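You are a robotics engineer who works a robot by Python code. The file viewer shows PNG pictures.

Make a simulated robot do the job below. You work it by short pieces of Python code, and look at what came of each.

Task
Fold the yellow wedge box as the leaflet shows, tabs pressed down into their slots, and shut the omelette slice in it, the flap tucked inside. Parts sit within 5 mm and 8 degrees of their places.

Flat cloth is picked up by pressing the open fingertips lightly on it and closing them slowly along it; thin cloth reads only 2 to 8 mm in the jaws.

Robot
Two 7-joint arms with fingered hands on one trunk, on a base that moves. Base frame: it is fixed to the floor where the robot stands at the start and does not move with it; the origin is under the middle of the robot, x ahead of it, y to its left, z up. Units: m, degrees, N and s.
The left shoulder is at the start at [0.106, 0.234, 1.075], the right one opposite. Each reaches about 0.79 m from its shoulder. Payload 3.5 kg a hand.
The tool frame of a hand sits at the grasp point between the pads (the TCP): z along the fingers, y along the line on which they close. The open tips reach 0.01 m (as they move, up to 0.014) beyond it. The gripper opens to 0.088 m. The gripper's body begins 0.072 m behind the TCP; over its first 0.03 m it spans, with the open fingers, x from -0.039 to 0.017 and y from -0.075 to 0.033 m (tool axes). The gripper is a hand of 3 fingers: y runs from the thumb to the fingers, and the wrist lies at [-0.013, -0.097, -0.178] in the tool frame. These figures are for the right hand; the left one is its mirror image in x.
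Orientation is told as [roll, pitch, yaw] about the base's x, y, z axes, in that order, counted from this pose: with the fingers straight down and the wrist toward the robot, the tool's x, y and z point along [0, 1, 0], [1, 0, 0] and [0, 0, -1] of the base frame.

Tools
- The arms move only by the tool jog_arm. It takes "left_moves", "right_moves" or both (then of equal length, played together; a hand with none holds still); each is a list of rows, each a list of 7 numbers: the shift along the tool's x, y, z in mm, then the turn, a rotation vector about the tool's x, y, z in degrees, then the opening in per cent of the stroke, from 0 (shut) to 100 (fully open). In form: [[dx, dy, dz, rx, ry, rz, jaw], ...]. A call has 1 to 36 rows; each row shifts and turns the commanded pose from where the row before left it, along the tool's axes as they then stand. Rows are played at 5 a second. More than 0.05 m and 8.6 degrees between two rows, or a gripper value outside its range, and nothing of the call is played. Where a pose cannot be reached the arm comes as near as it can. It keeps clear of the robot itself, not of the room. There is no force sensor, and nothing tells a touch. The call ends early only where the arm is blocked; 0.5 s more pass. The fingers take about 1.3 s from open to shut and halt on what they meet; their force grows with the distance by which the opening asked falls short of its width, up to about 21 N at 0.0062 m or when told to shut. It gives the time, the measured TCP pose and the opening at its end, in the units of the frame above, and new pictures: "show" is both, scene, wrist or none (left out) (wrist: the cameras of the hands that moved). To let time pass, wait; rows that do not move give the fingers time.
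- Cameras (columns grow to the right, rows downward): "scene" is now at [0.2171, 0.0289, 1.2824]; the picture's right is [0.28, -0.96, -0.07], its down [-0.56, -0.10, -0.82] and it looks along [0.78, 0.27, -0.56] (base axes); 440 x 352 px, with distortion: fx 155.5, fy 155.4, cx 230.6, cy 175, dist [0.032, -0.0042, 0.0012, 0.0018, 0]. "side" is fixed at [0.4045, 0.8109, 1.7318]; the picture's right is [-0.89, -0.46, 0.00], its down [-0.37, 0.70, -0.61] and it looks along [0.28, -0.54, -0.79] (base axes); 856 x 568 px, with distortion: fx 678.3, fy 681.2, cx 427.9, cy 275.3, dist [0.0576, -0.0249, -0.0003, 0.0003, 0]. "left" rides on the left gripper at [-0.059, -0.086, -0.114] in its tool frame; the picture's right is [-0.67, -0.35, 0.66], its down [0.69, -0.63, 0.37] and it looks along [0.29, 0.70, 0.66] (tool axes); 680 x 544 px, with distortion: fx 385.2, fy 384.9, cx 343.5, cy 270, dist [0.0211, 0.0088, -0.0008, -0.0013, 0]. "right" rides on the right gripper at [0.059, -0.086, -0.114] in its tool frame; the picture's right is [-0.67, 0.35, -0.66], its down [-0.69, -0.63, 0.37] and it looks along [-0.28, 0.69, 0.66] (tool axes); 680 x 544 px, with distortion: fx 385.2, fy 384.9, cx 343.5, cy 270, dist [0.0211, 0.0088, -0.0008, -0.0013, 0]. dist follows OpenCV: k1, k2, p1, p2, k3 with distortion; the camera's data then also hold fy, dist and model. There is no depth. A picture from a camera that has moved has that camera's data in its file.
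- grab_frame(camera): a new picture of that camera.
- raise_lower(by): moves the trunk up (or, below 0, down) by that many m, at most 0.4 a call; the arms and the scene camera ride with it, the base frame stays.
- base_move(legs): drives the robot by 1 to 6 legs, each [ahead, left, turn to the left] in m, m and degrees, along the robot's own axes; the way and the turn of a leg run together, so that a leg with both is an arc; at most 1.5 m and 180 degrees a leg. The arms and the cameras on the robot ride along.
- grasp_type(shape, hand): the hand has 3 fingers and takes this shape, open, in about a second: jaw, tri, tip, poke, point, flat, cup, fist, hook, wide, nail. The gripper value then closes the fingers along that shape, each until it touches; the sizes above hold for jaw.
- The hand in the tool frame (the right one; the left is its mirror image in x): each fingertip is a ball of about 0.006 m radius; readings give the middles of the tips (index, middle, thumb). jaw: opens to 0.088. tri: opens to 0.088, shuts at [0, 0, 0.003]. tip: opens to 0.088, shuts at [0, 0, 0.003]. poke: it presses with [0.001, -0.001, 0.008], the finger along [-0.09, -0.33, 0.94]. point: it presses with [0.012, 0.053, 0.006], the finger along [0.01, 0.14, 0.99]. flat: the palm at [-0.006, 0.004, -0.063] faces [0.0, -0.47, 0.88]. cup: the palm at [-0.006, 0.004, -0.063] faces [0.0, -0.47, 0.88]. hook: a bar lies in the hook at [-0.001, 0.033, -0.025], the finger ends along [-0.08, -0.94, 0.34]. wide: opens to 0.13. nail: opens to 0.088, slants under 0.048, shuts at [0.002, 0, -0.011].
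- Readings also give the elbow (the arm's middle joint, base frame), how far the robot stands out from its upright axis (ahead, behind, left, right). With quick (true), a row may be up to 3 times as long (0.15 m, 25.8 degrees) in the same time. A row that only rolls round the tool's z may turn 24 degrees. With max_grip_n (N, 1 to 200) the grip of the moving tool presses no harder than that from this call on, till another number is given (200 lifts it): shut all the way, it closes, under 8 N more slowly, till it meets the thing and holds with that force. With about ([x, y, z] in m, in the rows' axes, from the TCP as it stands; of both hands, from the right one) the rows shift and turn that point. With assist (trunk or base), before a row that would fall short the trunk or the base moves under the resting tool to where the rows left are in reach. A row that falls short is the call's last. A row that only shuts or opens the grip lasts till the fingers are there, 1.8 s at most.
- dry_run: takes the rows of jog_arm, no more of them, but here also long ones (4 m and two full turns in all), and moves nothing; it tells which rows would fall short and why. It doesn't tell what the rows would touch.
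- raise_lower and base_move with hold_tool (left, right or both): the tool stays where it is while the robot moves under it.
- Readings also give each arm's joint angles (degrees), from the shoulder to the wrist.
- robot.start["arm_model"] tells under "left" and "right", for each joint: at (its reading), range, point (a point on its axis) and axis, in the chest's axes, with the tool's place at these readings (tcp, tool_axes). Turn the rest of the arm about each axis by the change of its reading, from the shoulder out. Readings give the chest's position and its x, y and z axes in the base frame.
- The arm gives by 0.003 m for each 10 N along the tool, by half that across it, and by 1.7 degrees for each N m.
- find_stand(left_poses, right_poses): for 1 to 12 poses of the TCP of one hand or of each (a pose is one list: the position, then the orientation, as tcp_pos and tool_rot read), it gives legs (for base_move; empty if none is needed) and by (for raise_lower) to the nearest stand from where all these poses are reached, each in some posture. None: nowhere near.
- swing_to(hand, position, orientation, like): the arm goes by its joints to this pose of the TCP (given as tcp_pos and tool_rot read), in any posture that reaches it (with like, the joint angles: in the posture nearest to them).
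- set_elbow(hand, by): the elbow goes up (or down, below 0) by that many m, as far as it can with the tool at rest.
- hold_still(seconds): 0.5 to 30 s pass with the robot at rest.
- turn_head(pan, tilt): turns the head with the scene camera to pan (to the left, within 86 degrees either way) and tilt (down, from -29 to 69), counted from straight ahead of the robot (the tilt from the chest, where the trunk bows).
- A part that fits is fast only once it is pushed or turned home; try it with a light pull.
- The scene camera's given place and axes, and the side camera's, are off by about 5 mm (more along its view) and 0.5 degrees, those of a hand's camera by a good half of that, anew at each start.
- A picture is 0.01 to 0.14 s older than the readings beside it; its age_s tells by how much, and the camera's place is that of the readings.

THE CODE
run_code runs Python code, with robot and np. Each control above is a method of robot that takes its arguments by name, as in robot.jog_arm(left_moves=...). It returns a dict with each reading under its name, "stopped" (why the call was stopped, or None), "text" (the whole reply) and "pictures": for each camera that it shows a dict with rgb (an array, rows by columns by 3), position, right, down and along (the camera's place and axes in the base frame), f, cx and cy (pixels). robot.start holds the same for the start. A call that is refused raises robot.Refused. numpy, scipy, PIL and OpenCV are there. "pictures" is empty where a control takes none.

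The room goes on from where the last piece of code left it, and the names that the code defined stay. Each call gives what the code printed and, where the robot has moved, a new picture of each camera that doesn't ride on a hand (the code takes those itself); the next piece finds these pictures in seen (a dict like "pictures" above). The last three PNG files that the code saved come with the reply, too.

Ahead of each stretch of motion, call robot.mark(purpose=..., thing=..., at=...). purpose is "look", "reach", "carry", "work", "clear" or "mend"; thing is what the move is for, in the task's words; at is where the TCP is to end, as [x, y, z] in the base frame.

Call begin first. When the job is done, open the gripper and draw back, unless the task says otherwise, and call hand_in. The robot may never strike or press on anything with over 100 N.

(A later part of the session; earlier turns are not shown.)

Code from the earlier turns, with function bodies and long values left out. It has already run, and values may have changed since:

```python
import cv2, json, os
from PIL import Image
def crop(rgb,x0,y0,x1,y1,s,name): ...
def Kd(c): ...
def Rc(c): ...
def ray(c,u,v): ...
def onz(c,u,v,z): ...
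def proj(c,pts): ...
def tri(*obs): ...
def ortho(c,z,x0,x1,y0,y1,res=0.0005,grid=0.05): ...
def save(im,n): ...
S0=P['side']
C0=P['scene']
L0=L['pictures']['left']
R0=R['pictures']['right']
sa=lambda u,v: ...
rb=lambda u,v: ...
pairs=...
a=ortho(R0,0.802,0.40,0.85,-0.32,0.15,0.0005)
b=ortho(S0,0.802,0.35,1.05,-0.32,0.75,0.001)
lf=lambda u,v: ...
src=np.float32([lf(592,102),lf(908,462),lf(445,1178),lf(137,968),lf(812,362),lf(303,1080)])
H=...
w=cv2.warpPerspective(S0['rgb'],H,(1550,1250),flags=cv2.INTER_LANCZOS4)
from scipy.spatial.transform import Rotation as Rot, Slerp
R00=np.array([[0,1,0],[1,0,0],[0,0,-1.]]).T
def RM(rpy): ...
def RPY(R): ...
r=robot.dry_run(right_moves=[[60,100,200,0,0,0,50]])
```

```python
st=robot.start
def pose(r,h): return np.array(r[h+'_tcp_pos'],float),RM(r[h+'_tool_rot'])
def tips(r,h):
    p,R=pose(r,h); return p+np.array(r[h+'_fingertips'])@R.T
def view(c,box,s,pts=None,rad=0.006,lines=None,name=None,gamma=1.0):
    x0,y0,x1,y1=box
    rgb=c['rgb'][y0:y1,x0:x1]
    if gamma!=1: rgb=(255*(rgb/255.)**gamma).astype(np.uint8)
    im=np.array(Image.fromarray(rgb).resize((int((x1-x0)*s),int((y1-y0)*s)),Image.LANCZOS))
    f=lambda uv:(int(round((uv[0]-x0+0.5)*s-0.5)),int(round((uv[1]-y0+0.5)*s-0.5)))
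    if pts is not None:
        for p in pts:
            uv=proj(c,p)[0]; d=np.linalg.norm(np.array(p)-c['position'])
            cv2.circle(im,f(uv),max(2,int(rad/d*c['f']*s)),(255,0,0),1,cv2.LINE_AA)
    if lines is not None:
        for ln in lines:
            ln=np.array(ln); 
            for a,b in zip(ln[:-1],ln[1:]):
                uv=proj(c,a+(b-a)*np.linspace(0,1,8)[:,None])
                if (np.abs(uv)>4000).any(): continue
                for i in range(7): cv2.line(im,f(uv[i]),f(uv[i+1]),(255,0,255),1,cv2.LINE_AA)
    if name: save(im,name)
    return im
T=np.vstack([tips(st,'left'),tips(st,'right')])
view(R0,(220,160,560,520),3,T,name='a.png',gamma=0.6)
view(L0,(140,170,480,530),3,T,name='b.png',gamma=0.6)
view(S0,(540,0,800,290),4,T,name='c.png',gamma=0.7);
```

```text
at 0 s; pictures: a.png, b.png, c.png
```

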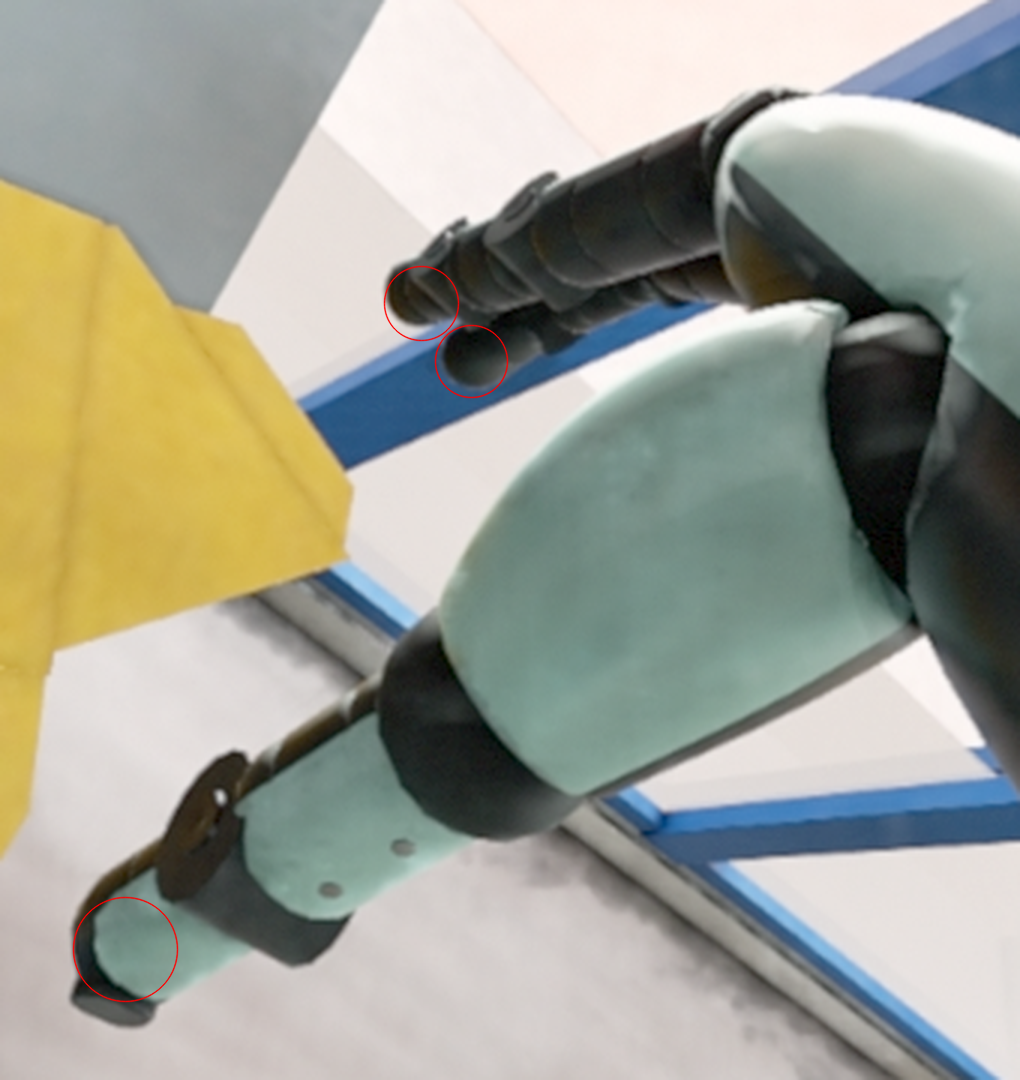

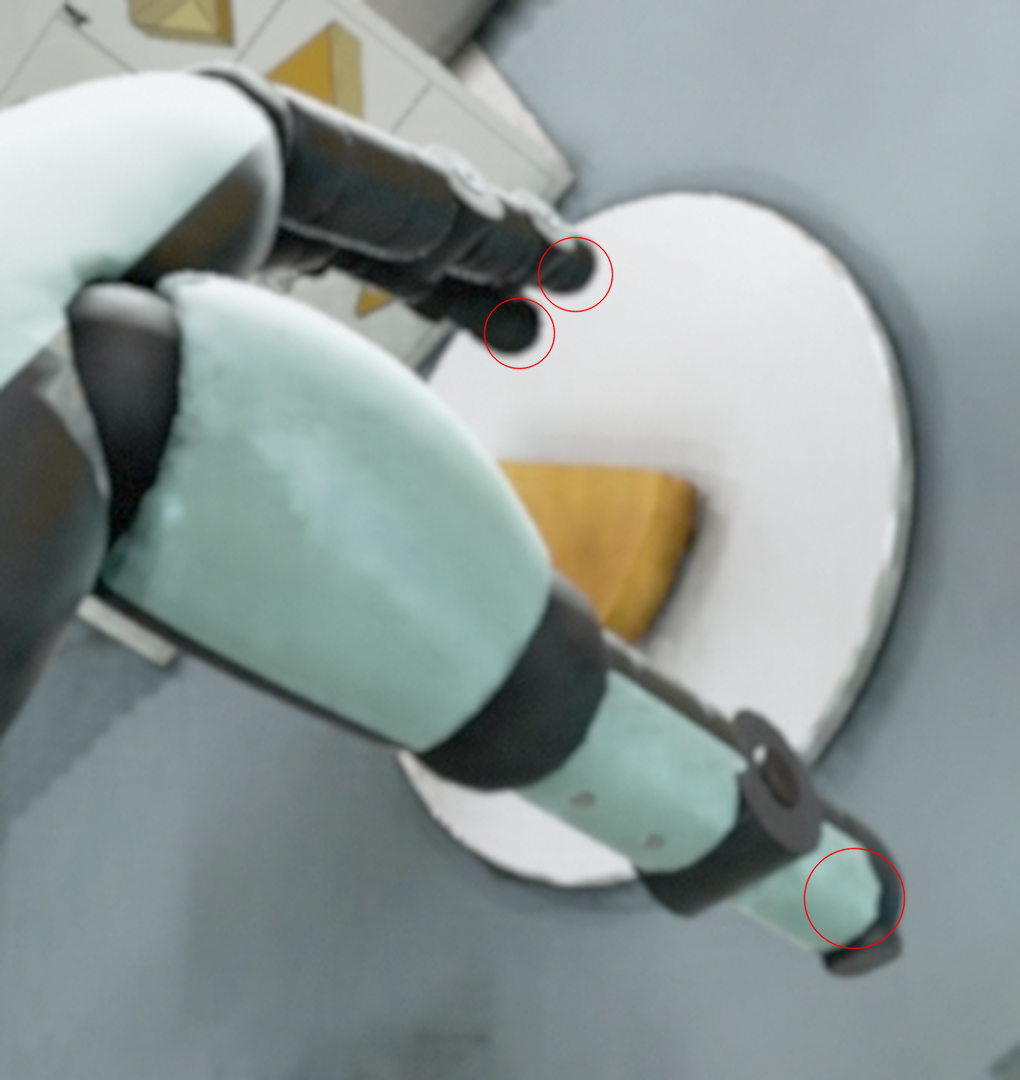

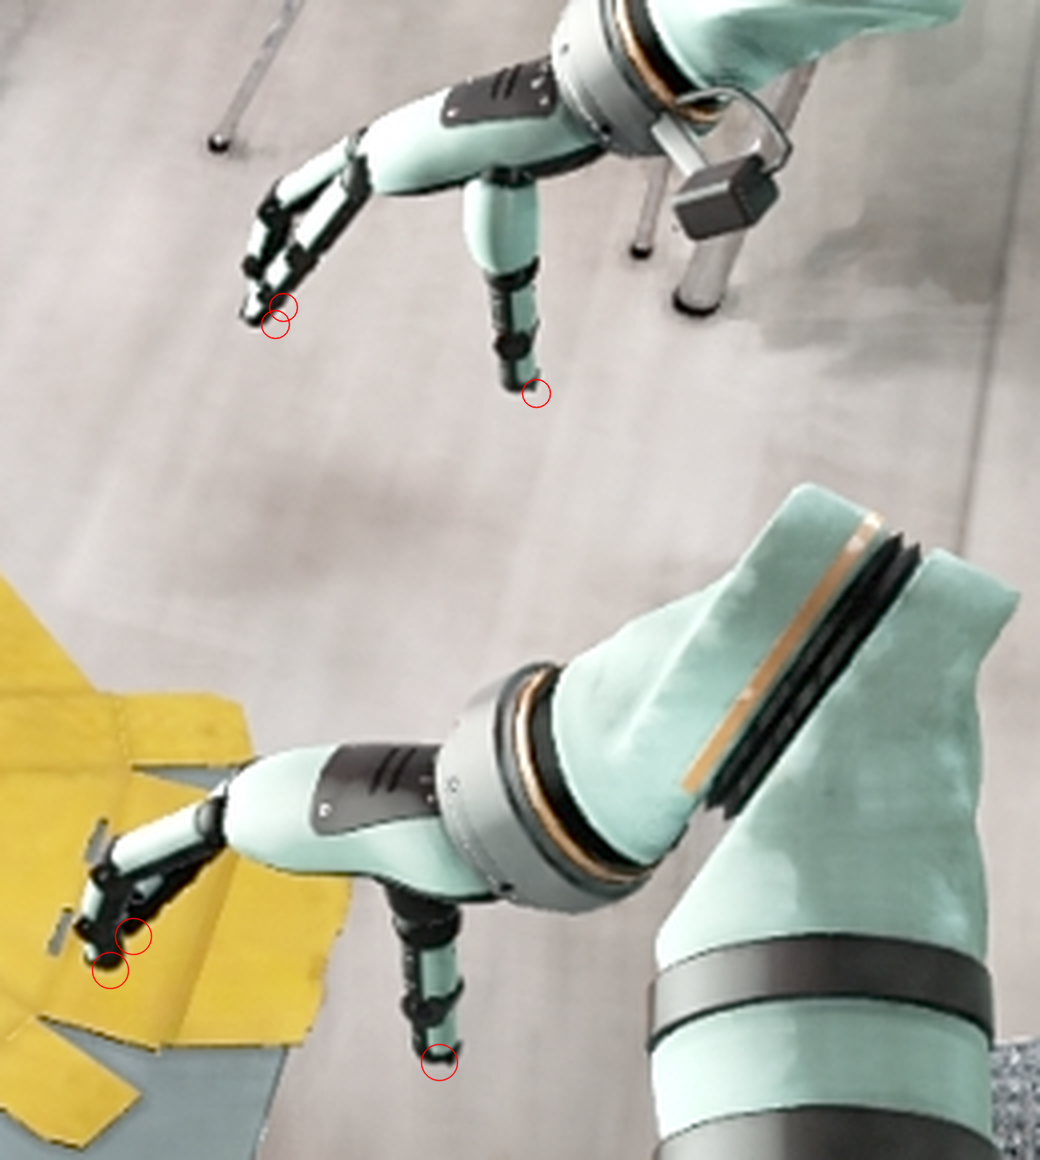

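```python
from scipy.optimize import least_squares
def un(x0,y0,s): return lambda u,v:(x0+(u+0.5)/s-0.5,y0+(v+0.5)/s-0.5)
fs=un(430,100,5); fr=un(0,150,3); fl=un(480,0,4); fc=un(140,110,5); fr2=un(0,380,6)
OBS={
'LwTip':dict(side=fs(107,557),right=fr(560,80),left=fl(153,455),scene=fc(658,429)),
'apexL':dict(side=fs(203,484),right=fr(632,193),left=fl(327,338)),
'apexR':dict(right=fr(648,207),left=fl(345,316)),
'RwTip':dict(side=fs(201,372),right=fr(768,256),left=fl(416,158)),
'flapS':dict(side=fs(268,305),right=fr(833,336),left=fl(578,18)),
'flap1':dict(side=fs(250,245),right=fr(900,353)),
'flap2':dict(side=fs(390,127),right=fr(1014,518)),
'flapE':dict(right=fr(1004,578)),
'lidC':dict(side=fs(478,130),right=fr(1008,588),scene=fc(1052,512)),
'lidH':dict(side=fs(672,362),right=fr(714,682)),
'RwNear':dict(right=fr(712,704)),
'RearC1':dict(side=fs(812,365),right=fr(688,843)),
'RearC2':dict(side=fs(852,381),right=fr(661,889)),
'RearB':dict(right=fr(536,888),scene=fc(962,744)),
'floorR':dict(side=fs(714,460),right=fr(568,686),scene=fc(884,650)),
'floorL':dict(side=fs(594,768),right=fr(65,375),left=fl(682,792),scene=fc(622,617)),
'LwNear':dict(side=fs(500,850),left=fl(443,903)),
'LearC1':dict(side=fs(606,923),left=fl(541,1046)),
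'LearC2':dict(side=fs(653,936),left=fl(620,1083)),
'LearB':dict(side=fs(727,868),scene=fc(583,688)),
'endR':dict(right=fr2(916,321)),'stripR':dict(right=fr2(885,305)),'strip2R':dict(right=fr2(862,340)),
'innerR':dict(right=fr2(431,660),scene=fc(880,836)),'tabR1':dict(right=fr2(335,644)),'tabR2':dict(right=fr2(135,556)),
'endL':dict(side=fs(748,815)),'innerL':dict(side=fs(928,805)),
's1':dict(right=fr(208,441)),'s2':dict(right=fr(303,499)),'s3':dict(right=fr(294,512)),'s4':dict(right=fr(196,455)),
's5':dict(right=fr(396,558)),'s6':dict(right=fr(480,610)),'s7':dict(right=fr(471,623)),'s8':dict(right=fr(387,571)),
'tabCorner':dict(right=fr2(893,795),scene=fc(1001,848)),
}
fa=un(220,160,3); fb=un(140,170,3); fcc=un(540,0,4)
TL=tips(st,'left');TR=tips(st,'right')
KN=[('right',TR[0],fa(415,295),1.5),('right',TR[1],fa(474,357),1.2),('left',TL[0],fb(567,265),1.2),('left',TL[1],fb(510,325),1.2),
('side',TR[0],fcc(255,312),1.2),('side',TR[2],fcc(518,378),1.2),('side',TL[1],fcc(103,952),1.2),('side',TL[2],fcc(435,1046),1.2)]
CAM0=dict(side=S0,scene=C0,left=L0,right=R0); names=list(CAM0)
def corr(c,d):
    c=dict(c); M=Rc(c); c['position']=np.array(c['position'])+M.T@d[:3]
    M2=Rot.from_rotvec(d[3:]).as_matrix()@M; c['right'],c['down'],c['along']=M2; return c
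keys=list(OBS)
def res(x):
    cs={n:corr(CAM0[n],x[6*i:6*i+6]) for i,n in enumerate(names)}; z=x[24]; out=[]
    for i,n in enumerate(names):
        sp,sr=(0.004,0.006) if n in('side','scene') else (0.002,0.0035)
        out+=list(x[6*i:6*i+3]/(sp*np.array([1,1,1.5])))+list(x[6*i+3:6*i+6]/sr)
    for j,k in enumerate(keys):
        p=[x[25+2*j],x[26+2*j],z]
        for n,uv in OBS[k].items(): out+=list((proj(cs[n],p)[0]-uv)/0.6)
    for n,p,uv,sg in KN: out+=list((proj(cs[n],p)[0]-uv)/sg)
    return np.array(out)
x0=np.r_[np.zeros(24),0.802,np.concatenate([onz(CAM0[list(OBS[k])[0]],*list(OBS[k].values())[0],0.802)[:2] for k in keys])]
sol=least_squares(res,x0,loss='soft_l1'); x=sol.x
cov=np.linalg.inv(sol.jac.T@sol.jac)
print('z',x[24],np.sqrt(cov[24,24]),sol.cost)
CD={n:x[6*i:6*i+6].copy() for i,n in enumerate(names)}; print(CD)
PT={k:x[25+2*j:27+2*j] for j,k in enumerate(keys)}
O=(PT['floorL']+PT['floorR'])/2; ap=(PT['apexL']+PT['apexR'])/2
th=np.arctan2(*(ap-O)[::-1]); print('O',O,np.degrees(th), np.degrees(np.arctan2(*(PT['floorL']-PT['floorR'])[::-1]))-90)
R2=np.array([[np.cos(th),np.sin(th)],[-np.sin(th),np.cos(th)]])
for k in keys: print(k,PT[k],(R2@(PT[k]-O)*1000).round(1))
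```

```text
z 0.8011764878393367 0.0023189823298865914 13.18746895692755
{'side': array([-0.0021,  0.0026, -0.0022,  0.002 , -0.005 , -0.0043]), 'scene': array([ 0.0008,  0.0017,  0.0009,  0.003 , -0.0047, -0.0043]), 'left': array([ 0.001 ,  0.0012, -0.0007,  0.0004, -0.0023, -0.0015]), 'right': array([-0.    ,  0.0009, -0.0002, -0.0012,  0.0001,  0.0005])}
O [ 0.5657 -0.039 ] 5.0552415764370675 5.047409477007804
LwTip [0.7565 0.0304] [196.2  52.3]
apexL [ 0.7397 -0.0198] [175.    3.8]
apexR [ 0.7405 -0.0273] [175.1  -3.8]
RwTip [ 0.7663 -0.0749] [196.6 -53.4]
flapS [ 0.7587 -0.1202] [185.1 -97.9]
flap1 [ 0.7791 -0.1489] [ 202.8 -128.3]
flap2 [ 0.7557 -0.2396] [ 171.6 -216.6]
flapE [ 0.7257 -0.2487] [ 140.9 -223. ]
lidC [ 0.7233 -0.2529] [ 138.1 -226.9]
lidH [ 0.6045 -0.1615] [  27.9 -125.5]
RwNear [ 0.5978 -0.1653] [  20.8 -128.6]
RearC1 [ 0.5565 -0.1848] [ -22.1 -144.4]
RearC2 [ 0.5405 -0.1849] [ -38.  -143.1]
RearB [ 0.5209 -0.1506] [ -54.5 -107.2]
floorR [ 0.5729 -0.1204] [ -0.  -81.8]
floorL [0.5585 0.0425] [ 0.  81.8]
LwNear [0.5749 0.0907] [ 20.6 128.3]
LearC1 [0.5318 0.1041] [-21.2 145.6]
LearC2 [0.5148 0.101 ] [-38.4 143.9]
LearB [0.5023 0.0621] [-54.2 106.3]
endR [ 0.5174 -0.1244] [-55.6 -80.8]
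stripR [ 0.5169 -0.1193] [-55.7 -75.7]
strip2R [ 0.5117 -0.1197] [-60.9 -75.7]
innerR [ 0.4587 -0.1016] [-112.2  -53. ]
tabR1 [ 0.4556 -0.0913] [-114.3  -42.4]
tabR2 [ 0.4536 -0.0669] [-114.1  -17.9]
endL [0.5039 0.0372] [-54.9  81.3]
innerL [0.4497 0.0045] [-111.8   53.5]
s1 [0.5667 0.0066] [ 5.  45.3]
s2 [ 0.5696 -0.0226] [ 5.3 16. ]
s3 [ 0.5651 -0.0236] [ 0.7 15.4]
s4 [0.5617 0.0056] [-0.  44.8]
s5 [ 0.5721 -0.0536] [  5.1 -15.1]
s6 [ 0.575  -0.0832] [  5.3 -44.8]
s7 [ 0.5702 -0.0837] [  0.5 -45. ]
s8 [ 0.5675 -0.0544] [  0.4 -15.5]
tabCorner [ 0.4706 -0.1615] [-105.5 -113.7]
at 0 s; pictures: none, as the robot has not moved
```

```python
ZT=0.8005
def Rz(a): return Rot.from_euler('z',a,degrees=True).as_matrix()
TH=5.05; TC=np.array([0.4706,-0.1615,ZT])
def tab(U,V,h=0): return TC+Rz(TH)@np.array([U,V,h])/1000
def totab(p): return Rz(-TH)@(np.array(p)-TC)*1000
BOX=dict(o=np.array([O[0],O[1],ZT+0.0007]),a=5.05)
def bx(u,v,h=0,B=None):
    B=B or BOX; return B['o']+Rz(B['a'])@np.array([u,v,h])/1000
def tobx(p,B=None):
    B=B or BOX; return (np.array(p)-B['o'])@Rz(B['a'])*1000
def dirv(az,el): az,el=np.radians([az,el]); return np.array([np.cos(az)*np.cos(el),np.sin(az)*np.cos(el),np.sin(el)])
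def fromzy(z,y):
    z=np.array(z,float);z/=np.linalg.norm(z); y=np.array(y,float); y=y-z*(y@z); y/=np.linalg.norm(y); return np.stack([np.cross(y,z),y,z],1)
CMD={h:[*pose(st,h),100.] for h in('left','right')}
LAST=[st]
def ease(t): return t*t*(3-2*t)
def spline(keys,n,off=np.zeros(3),e=True):
    # keys: list of (p,R,jaw); smooth path through the keys for the tool point 'off'
    from scipy.interpolate import PchipInterpolator
    from scipy.spatial.transform import RotationSpline
    ps=np.array([k[0]+k[1]@off for k in keys]); Rs=Rot.from_matrix([k[1] for k in keys]); js=np.array([k[2] for k in keys],float)
    d=np.maximum(np.linalg.norm(np.diff(ps,axis=0),axis=1),(Rs[:-1].inv()*Rs[1:]).magnitude()*0.33)+1e-5
    s=np.r_[0,np.cumsum(d)]; t=np.linspace(0,1,n+1)[1:]
    if e: t=0.35*t+0.65*ease(t)
    t=np.clip(t*s[-1],0,s[-1])
    P_=PchipInterpolator(s,ps)(t); R_=Slerp(s,Rs)(t).as_matrix(); J=np.interp(t,s,js)
    return [(P_[i]-R_[i]@off,R_[i],float(J[i])) for i in range(n)]
def rows(start,path):
    p,R=start[0],start[1]; out=[]
    for q,Q,j in path:
        out.append([*(R.T@(q-p)*1000),*Rot.from_matrix(R.T@Q).as_rotvec(degrees=True),float(np.clip(j,0,100))]); p,R=q,Q
    return [[float(v) for v in r] for r in out]
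def mx(rs): rs=np.array(rs); return round(np.linalg.norm(rs[:,:3],axis=1).max(),1),round(np.linalg.norm(rs[:,3:6],axis=1).max(),1)
def dry(left=None,right=None):
    kw={h+'_moves':rows(CMD[h],p) for h,p in(('left',left),('right',right)) if p}
    n=max(len(v) for v in kw.values())
    for v in kw.values():
        while len(v)<n: v.append([0,0,0,0,0,0,v[-1][6]])
    print({k:(len(v),mx(v)) for k,v in kw.items()}); r=robot.dry_run(**kw); print(r['text']); return r
def rep(r,hs=('left','right')):
    print('t',r['time'],'stopped',r['stopped'])
    for h in hs:
        p,R=pose(r,h)
        print(h,'tcp',p,'rot',r[h+'_tool_rot'],'err mm',((p-CMD[h][0])*1000).round(1),'deg',Rot.from_matrix(R@CMD[h][1].T).as_rotvec(degrees=True).round(1),'open',r[h+'_opening'])
        print('   tips tool',(np.array(r[h+'_fingertips'])*1000).round(1).tolist(),'box',tobx(tips(r,h)).round(1).tolist())
        print('   q',r[h+'_joint angles'],'elbow',r[h+'_elbow'])
def go(left=None,right=None,**k):
    kw={h+'_moves':rows(CMD[h],p) for h,p in(('left',left),('right',right)) if p}
    n=max(len(v) for v in kw.values())
    for v in kw.values():
        while len(v)<n: v.append([0,0,0,0,0,0,v[-1][6]])
    r=robot.jog_arm(**kw,**k)
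    for h,p in(('left',left),('right',right)):
        if p: CMD[h]=list(p[-1])
    LAST.append(r); rep(r)
    if r['stopped']: print(r['text'])
    return r
SHOTS=[]
def snap(*ns):
    out={}
    for n in ns or ('left','right','side','scene'):
        c=robot.grab_frame(camera=n)['pictures'][n]; cc=corr(c,CD[n]); cc['raw']=c; cc['name']=n; out[n]=cc
    SHOTS.append((out,LAST[-1])); return out
# planned poses
yawR=TH+29
Rpress=RM([0,0,yawR]); ppress=bx(43.5,-17.5,10)
BOX2=dict(o=tab(13,94,0.7),a=TH+24)
Rpress2=RM([0,0,yawR+24]); ppress2=bx(43.5,-17.5,10,BOX2)
z=dirv(TH-65,-35); h_=dirv(TH+25,0); w=np.cross(z,h_); w*=np.sign(w[2])
RL=fromzy(z,np.cos(np.radians(30))*h_+np.sin(np.radians(30))*w); print(RPY(RL))
THUMB=np.array([0,-0.050,0.002])
def at(pt,R,off): return np.array(pt)-R@off
Lk=[(at(tab(-35,260,26),RL,THUMB),RL,100),(at(tab(-11,208,-14),RL,THUMB),RL,100),(at(tab(-11,200,25),RL,THUMB),RL,100),(at(tab(-11,159,40),RL,THUMB),RL,100)]
Rk=[(ppress+[0,0,0.03],Rpress,68),(ppress,Rpress,68),(ppress2,Rpress2,68),(ppress2,Rpress2,68)]
dry(left=Lk,right=Rk); print(Lk[-1][0]+Lk[-1][1]@THUMB)
```

```text
[-51.0434 -24.1782  11.7275]
{'left_moves': (4, (np.float64(272.9), np.float64(54.9))), 'right_moves': (4, (np.float64(261.6), np.float64(34.2)))}
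left hand would fall short: row 1, 2, 3 (row 1: joint 4 at its end (1 is at the shoulder); short by 0.165 m and 33.0 degrees; another posture of the arm reaches the last pose; with assist the robot looks for a place from which the rows are in reach)
left fingertips at the last pose, as now bent (base frame): [[0.531, 0.009, 0.886], [0.535, 0.018, 0.876], [0.443, -0.005, 0.842]]
right fingertips at the last pose, as now bent (base frame): [[0.544, -0.017, 0.811], [0.556, -0.024, 0.81], [0.496, -0.104, 0.812]]
[ 0.4456 -0.0041  0.8405]
at 0 s; pictures: scene, side
```

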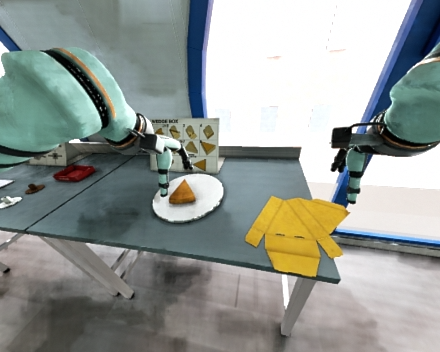

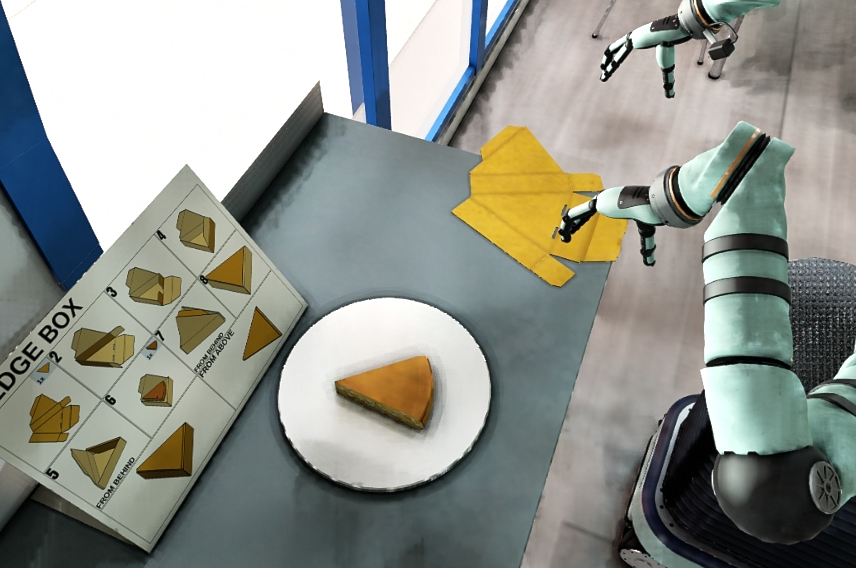

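```python
AM=st['arm_model']
def chest(r): return np.array(r['chest position']),np.array(r['chest axes']).T
def fk(h,q,ch=None,full=False):
    m=AM[h]; c0,C=ch or chest(LAST[-1]); R=np.eye(3); t=np.zeros(3); Ps=[];As=[]
    for i in range(7):
        a=np.array(m['axis'][i]); a=a/np.linalg.norm(a); p=np.array(m['point'][i])
        Ps.append(c0+C@(R@p+t)); As.append(C@R@a)
        Q=Rot.from_rotvec(a*np.radians(q[i]-m['at'][i])).as_matrix(); t=R@(p-Q@p)+t; R=R@Q
    p=c0+C@(R@np.array(m['tcp'])+t); T=C@R@np.array(m['tool_axes']).T
    return (p,T,np.array(Ps),np.array(As)) if full else (p,T)
def ik(h,p,R,q0,ch=None,it=60,cen=0.0):
    q=np.array(q0,float); rg=np.array(AM[h]['range'])
    for _ in range(it):
        a,T,Ps,As=fk(h,q,ch,True); e=np.r_[p-a,0.3*Rot.from_matrix(R@T.T).as_rotvec()]
        if np.linalg.norm(e)<2e-4: break
        J=np.vstack([np.cross(As,a-Ps).T,0.3*As.T]); x=(q-rg.mean(1))/(rg[:,1]-rg[:,0])*2
        W=np.diag(1/(1+30*np.abs(x)**10)); Jp=W@J.T@np.linalg.inv(J@W@J.T+1e-4*np.eye(6))
        dq=Jp@e; n=np.abs(dq).max(); dq*=min(1,0.15/n)
        q=np.clip(q+np.degrees(dq),rg[:,0],rg[:,1])
    return q,np.linalg.norm(e)
def sim(h,path,q0=None,every=1,ch=None):
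    q=q0 if q0 is not None else LAST[-1][h+'_joint angles']
    for i,(p,R,j) in enumerate(path):
        q,e=ik(h,p,R,q,ch)
        if i%every==0 or i==len(path)-1:
            a,T,Ps,As=fk(h,q,ch,True); print(i,q.round(0),'e %.3f'%e,'elb',Ps[3].round(2),'wr',Ps[5].round(2))
    return q
print(fk('left',st['left_joint angles']))
pl=spline([CMD['left']]+Lk[:1],16); sim('left',pl,every=2)
rng=np.random.default_rng(0)
def allik(h,p,R,n=40,ch=None):
    rg=np.array(AM[h]['range']); S=[]
    for i in range(n):
        q,e=ik(h,p,R,rg[:,0]+rng.random(7)*(rg[:,1]-rg[:,0]),ch,it=120)
        if e<1e-3: S.append(np.r_[q,fk(h,q,ch,True)[2][3]*100])
    S=np.array(S); 
    if len(S): print(S[np.lexsort((S[:,2],np.sign(S[:,5])))].round(0))
allik('left',*Lk[1][:2])
```

```text
(array([0.4471, 0.2335, 1.0919]), array([[-0.0005,  1.    ,  0.0028],
       [ 1.    ,  0.0005,  0.0001],
       [ 0.0001,  0.0028, -1.    ]]))
0 [  94.   89.  -40.  128.  124. -111.  101.] e 0.000 elb [0.24 0.49 1.16] wr [0.35 0.25 1.26]
2 [  85.   89.  -35.  133.  116. -103.  102.] e 0.000 elb [0.23 0.5  1.14] wr [0.35 0.25 1.23]
4 [ 73.  89. -29. 139. 103. -92. 105.] e 0.000 elb [0.23 0.51 1.12] wr [0.34 0.25 1.18]
6 [ 53.  79. -17. 144.  87. -92. 109.] e 0.002 elb [0.23 0.51 1.04] wr [0.33 0.25 1.13]
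8 [  34.   40.   -2.  144.   74. -112.   98.] e 0.023 elb [0.23 0.42 0.85] wr [0.33 0.25 1.06]
10 [ 21.  19.  -1. 144.  56. -99.  75.] e 0.020 elb [0.16 0.33 0.78] wr [0.32 0.24 1.  ]
12 [ 11.  11.  -4. 143.  45. -78.  59.] e 0.000 elb [0.1  0.29 0.76] wr [0.3  0.23 0.95]
14 [  5.   9.  -7. 139.  41. -62.  50.] e 0.000 elb [0.06 0.28 0.76] wr [0.3  0.22 0.91]
15 [  3.   9.  -8. 137.  40. -57.  48.] e 0.000 elb [0.06 0.28 0.76] wr [0.3  0.22 0.9 ]
[[  88.   55. -115.  127.   -9.  -85. -166.   36.   40.  104.]
 [  84.   56. -110.  127.  -11.  -82. -171.   35.   41.  103.]
 [  66.   59.  -90.  128.  -14.  -72.  172.   31.   44.   97.]
 [  66.   59.  -90.  128.  -14.  -72.  172.   31.   44.   97.]
 [  50.   57.  -71.  127.  -14.  -62.  154.   27.   45.   92.]
 [  48.   56.  -69.  127.  -14.  -61.  152.   26.   45.   91.]
 [  37.   51.  -57.  127.  -12.  -55.  138.   23.   44.   88.]
 [  14.   25.  -28.  126.    9.  -43.   82.   12.   35.   78.]
 [   4.  -12.   -6.  125.   40.  -54.   25.    6.   18.   76.]
 [   4.  -15.   -5.  125.   42.  -56.   21.    6.   16.   77.]
 [   3.  -23.   -0.  125.   46.  -61.   13.    6.   12.   78.]
 [ 110.   38. -142.  126.  120.  103.  -19.   40.   30.  111.]
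 [  23.   39.  -39.  126.  152.   47.  -94.   17.   41.   82.]]
at 0 s; pictures: none, as the robot has not moved
```

```python
IDX={'right':np.array([0.005,0.049,0.002]),'left':np.array([-0.005,0.049,0.002])}
B2=lambda u,v,h=0:bx(u,v,h,BOX2)
def chs(dx,dy): c0,C=chest(st); return (c0+[dx,dy,0],C)
RH=RM([0,0,TH-90]); FM=np.array([0.002,0.05,0.003])
Lk2=Lk+[(at(tab(40,160,90),RH,FM),RH,100),(at(B2(85,0,6),RH,FM),RH,100)]
RW=fromzy(dirv(TH+113,-35),dirv(TH+23,0)); RV=RM([0,0,TH+24])
I=IDX['right']
Rk2=Rk[:3]+[(ppress2+[0,0,0.07],Rpress2,90),(at(tab(70,-50,20),RW,I),RW,100),(at(tab(75,-5,-14),RW,I),RW,100),(at(tab(50,30,40),RW,I),RW,100),
 (at(B2(-40,-120,30),RV,I),RV,100),(at(B2(5,-40,30),RV,I),RV,100),(at(B2(-45,120,30),RV,I),RV,100),(at(B2(5,40,30),RV,I),RV,100),(at(tab(-45,12,-14),RW,I),RW,100),(at(B2(-10,0,90),RV,I),RV,100),(at(B2(10,0,20),RV,I),RV,100)]
for dx,dy in[(-0.10,-0.03)]:
  ch=chs(dx,dy)
  for h,K in(('left',Lk2),('right',Rk2)):
    cur=[CMD[h][0]+[dx,dy,0],CMD[h][1],100]; q=st[h+'_joint angles']; print(h)
    for k in K:
        q=sim(h,spline([cur,k],8)[::-1][::-1],q,every=100,ch=ch) if False else q
        worst=0
        for p,R,j in spline([cur,k],8): q,e=ik(h,p,R,q,ch); worst=max(worst,e)
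        Ps=fk(h,q,ch,True)[2]; print(q.round(0),'%.3f'%worst,Ps[3].round(2),Ps[5].round(2)); cur=k
```

```text
left
[ 28.  49. -27. 119.  19. -36.  97.] 0.000 [0.09 0.42 0.86] [0.3  0.22 0.9 ]
[ 32.  38. -32. 108.  11. -34.  95.] 0.000 [0.12 0.36 0.83] [0.33 0.17 0.86]
[ 36.  39. -31. 113.  17. -41.  96.] 0.000 [0.13 0.37 0.84] [0.33 0.16 0.9 ]
[ 40.  33. -33. 112.  16. -48.  98.] 0.000 [0.15 0.33 0.83] [0.33 0.12 0.92]
[ 130.   43. -137.   78.   -7.   49.   81.] 0.000 [0.27 0.26 1.22] [0.49 0.15 1.07]
[ 114.   28. -136.   51.   -4.   57.   75.] 0.000 [0.31 0.21 1.12] [0.55 0.12 0.99]
right
[ 106.   31.  -99.   54.  -90.   42. -172.] 0.032 [ 0.31 -0.28  1.09] [ 0.53 -0.12  1.02]
[ 103.   29. -100.   52.  -90.   39. -172.] 0.032 [ 0.31 -0.27  1.07] [ 0.53 -0.12  0.99]
[ 102.   44.  -98.   80.  -90.   35. -172.] 0.096 [ 0.3  -0.35  1.09] [ 0.47 -0.15  0.99]
[ 106.   47.  -92.   83.  -90.   45. -172.] 0.114 [ 0.29 -0.36  1.12] [ 0.47 -0.15  1.06]
[  53.   47.  -24.   65.  -90.   78. -172.] 0.198 [ 0.2  -0.44  0.92] [ 0.48 -0.41  0.91]
[  53.   42.  -28.   65.  -90.   72. -172.] 0.197 [ 0.2  -0.42  0.9 ] [ 0.48 -0.36  0.88]
[  52.   48.  -30.   82.  -90.   66. -172.] 0.179 [ 0.19 -0.45  0.92] [ 0.46 -0.33  0.93]
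[  73.   71.  -62.  111. -133.   61. -161.] 0.092 [ 0.2  -0.5   1.04] [ 0.38 -0.28  1.01]
[  76.   55.  -61.  109. -147.   74. -156.] 0.000 [ 0.25 -0.44  1.01] [ 0.38 -0.19  1.01]
[  90.   41.  -78.  124. -164.   92. -129.] 0.000 [ 0.29 -0.35  1.03] [ 0.26 -0.07  1.01]
[  79.   46.  -64.  113. -157.   85. -148.] 0.000 [ 0.27 -0.39  1.  ] [ 0.34 -0.12  1.01]
[  32.   53.  -25.   99.  -90.   59. -172.] 0.097 [ 0.11 -0.49  0.89] [ 0.37 -0.36  0.88]
[  81.   55.  -57.  116. -148.   87. -155.] 0.073 [ 0.26 -0.43  1.03] [ 0.35 -0.16  1.07]
[  77.   50.  -64.  110. -153.   78. -151.] 0.000 [ 0.26 -0.42  1.  ] [ 0.37 -0.15  1.  ]
at 0 s; pictures: none, as the robot has not moved
```

```python
def ik(h,p,R,q0,ch=None,it=80,cen=0.04):
    q=np.array(q0,float); rg=np.array(AM[h]['range'])
    for k in range(it):
        a,T,Ps,As=fk(h,q,ch,True); e=np.r_[p-a,0.3*Rot.from_matrix(R@T.T).as_rotvec()]
        if np.linalg.norm(e)<2e-4 and k>6: break
        J=np.vstack([np.cross(As,a-Ps).T,0.3*As.T]); x=(q-rg.mean(1))/(rg[:,1]-rg[:,0])*2
        w=np.ones(7)
        g=-cen*8*x**5 if k<6 else np.zeros(7)
        for _ in range(4):
            W=np.diag(w); Jp=W@J.T@np.linalg.inv(J@W@J.T+2e-5*np.eye(6)); dq=Jp@e+(np.eye(7)-Jp@J)@(w*g)
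            dq*=min(1,0.15/(np.abs(dq).max()+1e-9)); qn=q+np.degrees(dq)
            bad=((qn<rg[:,0])|(qn>rg[:,1]))&(w>0)
            if not bad.any(): break
            w[bad]=0
        q=np.clip(qn,rg[:,0],rg[:,1])
    return q,np.linalg.norm(e)
def chk(h,K,dx=0,dy=0,n=8):
    c0,C=chest(LAST[-1]); ch=(c0+[dx,dy,0],C)
    cur=[CMD[h][0]+[dx,dy,0],CMD[h][1],100]; q=LAST[-1][h+'_joint angles']; print(h)
    for k in K:
        worst=0
        for p,R,j in spline([cur,k],n): q,e=ik(h,p,R,q,ch); worst=max(worst,e)
        Ps=fk(h,q,ch,True)[2]; print(q.round(0),'%.3f'%worst,Ps[3].round(2),Ps[5].round(2)); cur=k
chk('left',Lk2,-0.1,-0.03); chk('right',Rk2,-0.1,-0.03)
```

```text
left
[ 29.  51. -28. 119.  17. -35. 100.] 0.000 [0.09 0.42 0.87] [0.3  0.22 0.9 ]
[ 29.  31. -25. 108.  20. -35.  79.] 0.000 [0.1  0.34 0.81] [0.33 0.17 0.86]
[ 31.  28. -21. 112.  27. -44.  76.] 0.000 [0.11 0.32 0.81] [0.33 0.16 0.9 ]
[ 34.  20. -21. 111.  24. -51.  76.] 0.000 [0.12 0.28 0.8 ] [0.33 0.12 0.92]
[ 79.  43. -44.  78. 122. -92. -13.] 0.000 [0.28 0.32 1.  ] [0.49 0.15 1.07]
[ 76.  23. -29.  50. 105. -96. -29.] 0.000 [0.28 0.23 0.96] [0.55 0.12 0.99]
right
[ 107.   33. -100.   57.  -95.   41. -170.] 0.029 [ 0.31 -0.29  1.1 ] [ 0.53 -0.13  1.02]
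[ 104.   31. -100.   54.  -95.   38. -170.] 0.029 [ 0.31 -0.28  1.08] [ 0.53 -0.13  0.99]
[ 113.   48. -112.   83.  -95.   24. -170.] 0.094 [ 0.29 -0.36  1.14] [ 0.47 -0.18  1.01]
[ 121.   54. -112.   88.  -94.   29. -170.] 0.120 [ 0.26 -0.38  1.19] [ 0.46 -0.19  1.09]
[  45.   57.  -27.   90.  -98.   58. -170.] 0.126 [ 0.16 -0.49  0.93] [ 0.42 -0.38  0.94]
[  48.   53.  -34.   87.  -98.   52. -170.] 0.102 [ 0.17 -0.47  0.92] [ 0.43 -0.34  0.91]
[  50.   52.  -31.   93.  -98.   58. -170.] 0.088 [ 0.18 -0.46  0.92] [ 0.43 -0.32  0.95]
[ 104.   73. -104.  111. -125.   39. -142.] 0.059 [ 0.21 -0.48  1.14] [ 0.38 -0.28  1.01]
[ 109.   59. -105.  109. -133.   45. -126.] 0.000 [ 0.26 -0.41  1.14] [ 0.38 -0.19  1.01]
[ 117.   40. -105.  124. -152.   67.  -98.] 0.000 [ 0.29 -0.31  1.16] [ 0.26 -0.07  1.01]
[ 113.   49. -105.  113. -142.   54. -113.] 0.000 [ 0.28 -0.36  1.15] [ 0.34 -0.12  1.01]
[  32.   64.  -31.  106.  -90.   44. -171.] 0.071 [ 0.1  -0.52  0.93] [ 0.34 -0.37  0.89]
[ 115.   60.  -99.  117. -130.   55. -128.] 0.083 [ 0.25 -0.41  1.17] [ 0.35 -0.16  1.07]
[ 109.   53. -105.  110. -139.   49. -119.] 0.000 [ 0.28 -0.39  1.14] [ 0.37 -0.15  1.  ]
at 0 s; pictures: none, as the robot has not moved
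```

```python
def wrap(a): return (a+180)%360-180
def family(h,p,R,ch=None,sg=1,q3s=(-120,-100,-80,-60,-40,-20,0),pr=True):
    # self-motion family with joint 3 fixed, wrist joints unbounded
    out=[]
    for q3 in q3s:
        best=None
        for q5,q7 in((-120,-120),(0,-90),(120,90),(0,90)):
            q=np.array([60,45,q3,95,q5,sg*70,q7],float)
            for k in range(40):
                a,T,Ps,As=fk(h,q,ch,True); e=np.r_[p-a,0.3*Rot.from_matrix(R@T.T).as_rotvec()]
                if np.linalg.norm(e)<3e-4: break
                J=np.vstack([np.cross(As,a-Ps).T,0.3*As.T]); J[:,2]=0
                dq=J.T@np.linalg.solve(J@J.T+1e-5*np.eye(6),e); q+=np.degrees(dq*min(1,0.4/np.abs(dq).max()))
            q=wrap(q)
            if np.linalg.norm(e)<1e-3 and q[5]*sg>0 and q[3]>0 and -23<q[1]<147: best=(q,Ps[3]); break
        if best: out.append(best)
    if pr: print('  '+' | '.join('%d:z%d q4 %d (%d,%d,%d)'%(b[0][2],b[1][2]*100,b[0][3],*b[0][4:]) for b in out))
    return out
ch=chs(-0.1,-0.03)
for nm,i in(('press',1),('press2',2),('rwall',5),('rear',7),('lear',9),('endlift',11),('top',12),('in',13)):
    print(nm); family('right',*Rk2[i][:2],ch,1,(-110,-80,-50,-20,0)); family('right',*Rk2[i][:2],ch,-1,(-110,-80,-50,-20,0))
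```

```text
press
  -110:z108 q4 49 (-73,35,177) | -80:z103 q4 49 (-108,50,176) | -50:z98 q4 48 (-137,65,166) | -20:z94 q4 48 (-166,78,152) | 0:z93 q4 48 (174,83,141)
  -110:z108 q4 49 (124,-35,15) | -80:z103 q4 49 (97,-50,23) | -50:z98 q4 48 (78,-65,22) | -20:z94 q4 48 (57,-78,16) | 0:z93 q4 48 (42,-83,9)
press2
  -110:z111 q4 76 (-65,28,156) | -80:z104 q4 76 (-100,48,160) | -50:z96 q4 76 (-127,71,150) | -20:z89 q4 75 (-160,95,129) | 0:z87 q4 75 (175,108,111)
  -110:z111 q4 76 (128,-28,-8) | -80:z104 q4 76 (104,-48,6) | -50:z96 q4 76 (91,-71,9) | -20:z89 q4 75 (77,-95,7) | 0:z87 q4 75 (65,-108,1)
rwall
  -110:z104 q4 61 (2,55,114) | -80:z99 q4 61 (-29,55,132) | -50:z94 q4 61 (-63,63,145) | -20:z88 q4 60 (-98,80,148) | 0:z86 q4 60 (-123,94,143)
  -110:z104 q4 61 (-147,-55,-35) | -80:z99 q4 61 (179,-55,-18) | -50:z94 q4 61 (150,-63,0) | -20:z88 q4 60 (126,-80,13) | 0:z86 q4 60 (113,-94,20)
rear
  -110:z115 q4 111 (-124,35,-138) | -80:z108 q4 111 (-128,51,-153) | -50:z100 q4 110 (-137,69,-168) | -20:z89 q4 109 (-158,96,166) | 0:z82 q4 109 (172,120,135)
  -110:z114 q4 111 (73,-35,60) | -80:z108 q4 111 (78,-51,53) | -50:z100 q4 110 (80,-69,49) | -20:z89 q4 109 (79,-96,44) | 0:z82 q4 109 (74,-120,37)
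lear
  -110:z117 q4 124 (-150,62,-92) | -80:z104 q4 124 (-162,89,-125) | -50:z89 q4 123 (169,119,-167) | -20:z80 q4 121 (115,134,122)
  -110:z117 q4 124 (63,-62,121) | -80:z104 q4 124 (70,-89,107) | -50:z89 q4 123 (70,-119,93) | -20:z80 q4 121 (35,-134,42)
endlift
  -110:z107 q4 98 (13,33,106) | -80:z102 q4 99 (-22,31,136) | -50:z95 q4 98 (-58,41,159) | -20:z86 q4 97 (-94,65,166) | 0:z80 q4 97 (-122,91,159)
  -110:z107 q4 98 (-149,-33,-56) | -80:z102 q4 99 (173,-31,-27) | -50:z95 q4 98 (142,-41,0) | -20:z86 q4 97 (121,-65,22) | 0:z80 q4 97 (112,-91,33)
top
  -110:z120 q4 116 (-127,47,-121) | -80:z111 q4 116 (-136,69,-139) | -50:z100 q4 116 (-152,93,-161) | -20:z87 q4 114 (168,129,156) | 0:z83 q4 114 (123,151,109)
  -110:z120 q4 116 (77,-47,83) | -80:z111 q4 116 (81,-69,78) | -50:z100 q4 116 (83,-93,75) | -20:z87 q4 114 (81,-129,69) | 0:z83 q4 114 (69,-151,55)
in
  -110:z115 q4 109 (-138,45,-114) | -80:z105 q4 109 (-145,65,-138) | -50:z94 q4 109 (-161,88,-163) | -20:z83 q4 108 (166,115,155) | 0:z81 q4 107 (137,125,122)
  -110:z115 q4 109 (64,-45,88) | -80:z105 q4 109 (70,-65,77) | -50:z94 q4 109 (70,-88,68) | -20:z83 q4 108 (63,-115,52) | 0:z81 q4 107 (46,-125,31)
at 0 s; pictures: none, as the robot has not moved
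```

```python
robot.mark(purpose='reach',thing='yellow wedge box',at=[float(v) for v in ppress])
r=robot.base_move(legs=[[-0.09,0,0]]); LAST.append(r); print(r['text'])
for h in CMD: CMD[h]=[*pose(r,h),100.]
s=snap()
f=family('right',ppress+[0,0,0.07],Rpress,None,-1,(-100,-80,-60)); 
qg=f[1][0]; q0=np.array(r['right_joint angles']); print(qg)
for t in np.linspace(0,1,9):
    p,T=fk('right',q0+(qg-q0)*t); print(p,RPY(T).round(0))
def blank_lines(B=None):
    names_=['floorL','LwNear','LwTip','apexL','apexR','RwTip','flapS','flap1','flap2','flapE','lidC','lidH','RwNear','floorR','floorL']
    return [[bx(*(R2@(PT[k]-O)*1000),0,B) for k in names_]]
view(s['right'],(0,0,680,544),1.5,lines=blank_lines(),name='a.png'); view(s['left'],(0,0,680,544),1.5,lines=blank_lines(),name='b.png');
```

```text
time: 1.7
left_tcp_pos: [0.3619, 0.2338, 1.0879]
left_tool_rot: [-0.2, 0.2, 0.1]
left_opening: 0.0875
left_shape: jaw
left_fingertips: [[-0.0051, 0.0488, 0.0018], [0.0098, 0.0504, 0.0033], [0.0003, -0.0501, 0.0019]]
left_joint angles: [98.5, 89.0, -42.7, 127.4, 127.6, -114.1, 101.6]
left_elbow: [0.1486, 0.4901, 1.1629]
right_tcp_pos: [0.4241, -0.0987, 1.0791]
right_tool_rot: [0.0, 0.2, -0.1]
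right_opening: 0.0877
right_shape: jaw
right_fingertips: [[0.0046, 0.0492, 0.0015], [-0.0089, 0.05, 0.0029], [0.0004, -0.0504, 0.0016]]
right_joint angles: [134.3, 65.3, -88.1, 112.6, -120.0, 94.1, -130.7]
right_elbow: [0.2201, -0.3808, 1.2495]
trunk travel left (down, up): [-0.15, 0.305]
robot x, y, heading: [-0.093, 0.0002, -0.2]
stands out: [0.578, 0.234, 0.555, 0.445]
chest position: [-0.0436, 0.0006, 1.0671]
chest axes: [[0.9695, -0.0001, -0.2452], [0.0, 1.0, -0.0006], [0.2452, 0.0006, 0.9695]]
head pan, tilt: [17.0, 20.7]
  -100:z112 q4 61 (115,-44,23) | -80:z108 q4 61 (102,-56,28) | -60:z103 q4 61 (91,-68,29)
[100.2423  38.0928 -80.      61.2018 102.3293 -56.5294  28.1649]
[ 0.4197 -0.1001  1.0819] [ 0.  0. -0.]
[ 0.3957 -0.0188  1.0711] [27. 22. -4.]
[0.3945 0.053  1.1065] [58. 48. -1.]
[0.4394 0.0917 1.1614] [126.  71.  40.]
[0.5247 0.0855 1.1916] [-143.   54.  103.]
[0.6157 0.0432 1.1644] [-107.   23.  105.]
[ 0.6705 -0.0097  1.0804] [-75.  -4.  89.]
[ 0.6662 -0.0461  0.9718] [-36. -13.  60.]
[ 0.6106 -0.0526  0.8812] [-0. -0. 34.]
at 2 s; pictures: scene, side, a.png, b.png
```

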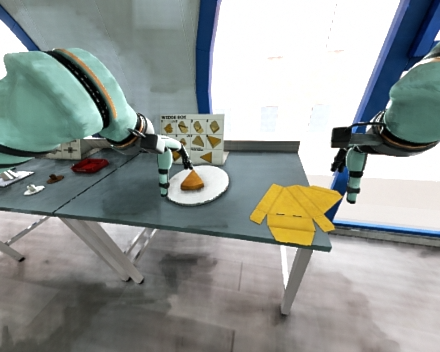

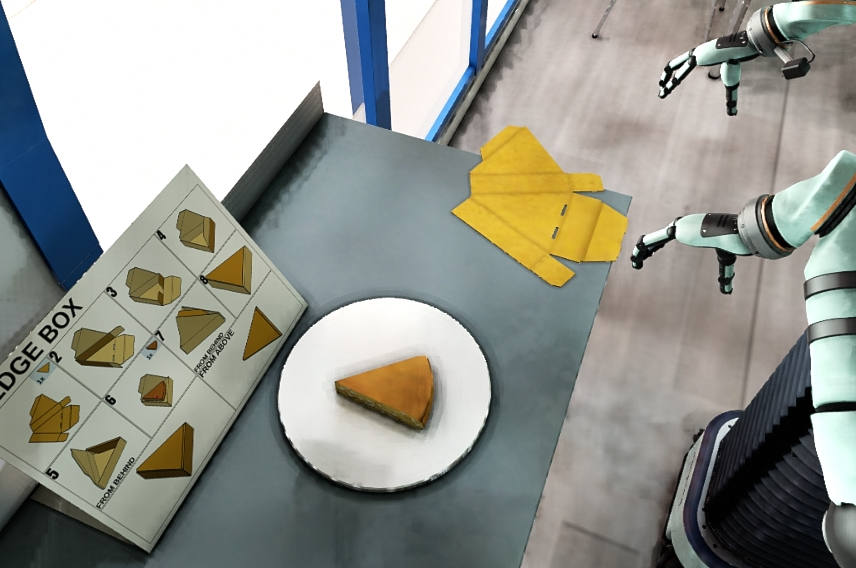

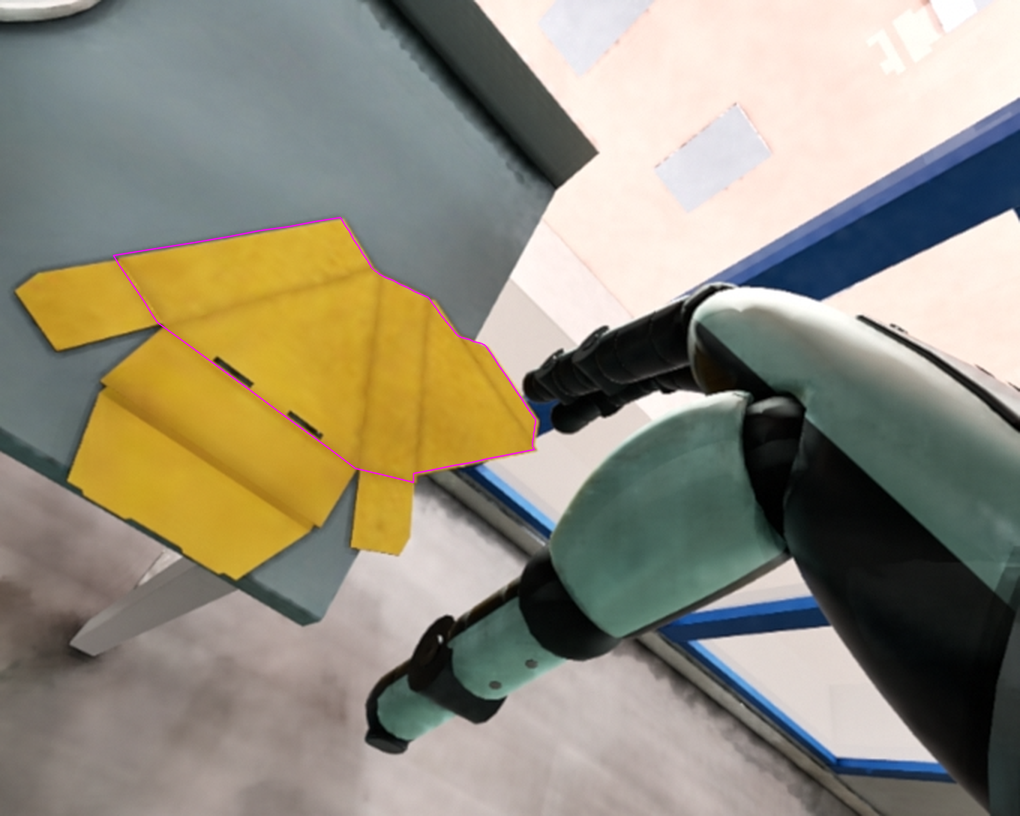

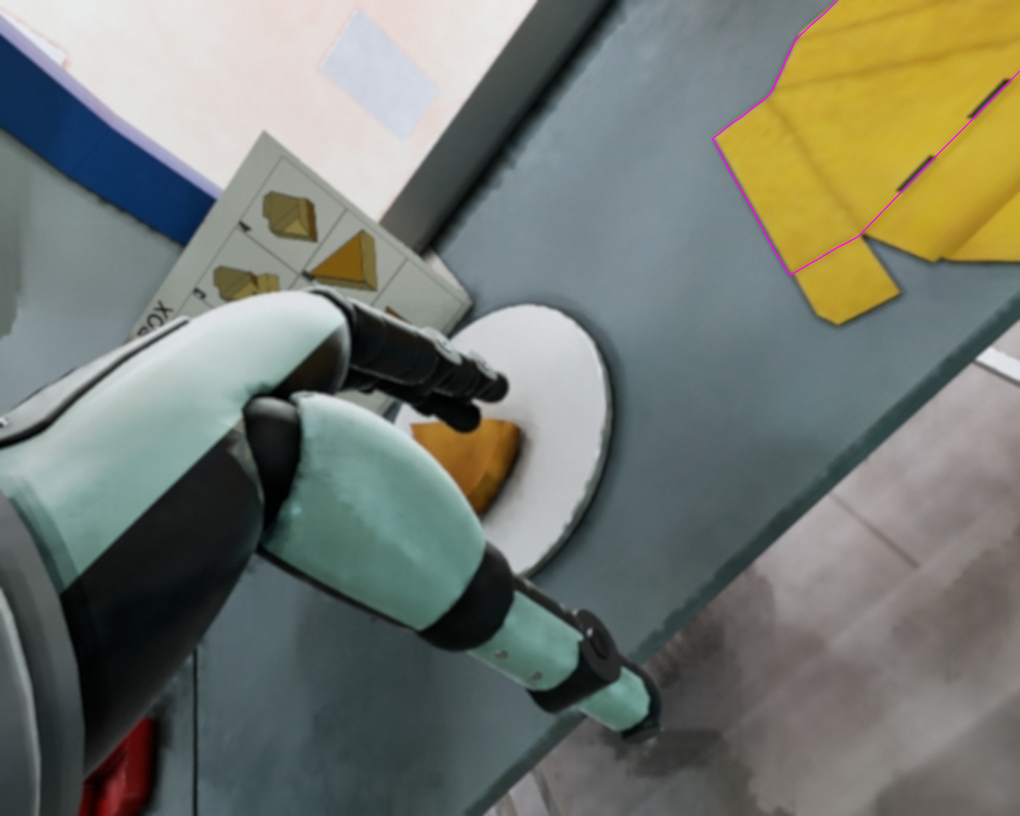

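```python
robot.mark(purpose='reach',thing='yellow wedge box',at=[float(v) for v in ppress])
try:
    r=robot.swing_to(hand='right',position=[float(v) for v in ppress+[0,0,0.07]],orientation=[0,0,yawR],like=[float(v) for v in qg])
    LAST.append(r); CMD['right']=[ppress+[0,0,0.07],Rpress,100.]; rep(r)
    s=snap(); view(s['right'],(0,0,680,544),1.5,pts=tips(r,'right'),lines=blank_lines(),name='a.png')
except robot.Refused as e: print('refused',e)
```

```text
t 6.2 stopped None
left tcp [0.3616 0.2339 1.0883] rot [-0.2, 0.1, 0.1] err mm [-0.3  0.1  0.4] deg [ 0.  -0.1 -0. ] open 0.0875
   tips tool [[-5.1, 48.8, 1.8], [9.8, 50.4, 3.3], [0.3, -50.1, 1.9]] box [[-131.1, 280.5, 285.2], [-128.3, 295.2, 283.7], [-229.2, 294.4, 285.3]]
   q [98.4, 89.2, -42.6, 127.7, 127.5, -114.0, 101.7] elbow [0.1488, 0.4889, 1.1644]
right tcp [ 0.6107 -0.0524  0.8818] rot [-0.2, 0.2, 33.8] err mm [0.1 0.2 0.6] deg [-0.3  0.1 -0.2] open 0.0875
   tips tool [[4.6, 49.2, 1.5], [-8.9, 50.0, 2.9], [0.4, -50.4, 1.6]] box [[84.5, 10.4, 78.9], [91.7, -1.1, 77.6], [-0.8, -41.2, 79.2]]
   q [98.8, 38.7, -76.9, 63.1, 99.6, -58.8, 30.3] elbow [0.3111, -0.2989, 1.077]
at 6 s; pictures: scene, side, a.png
```

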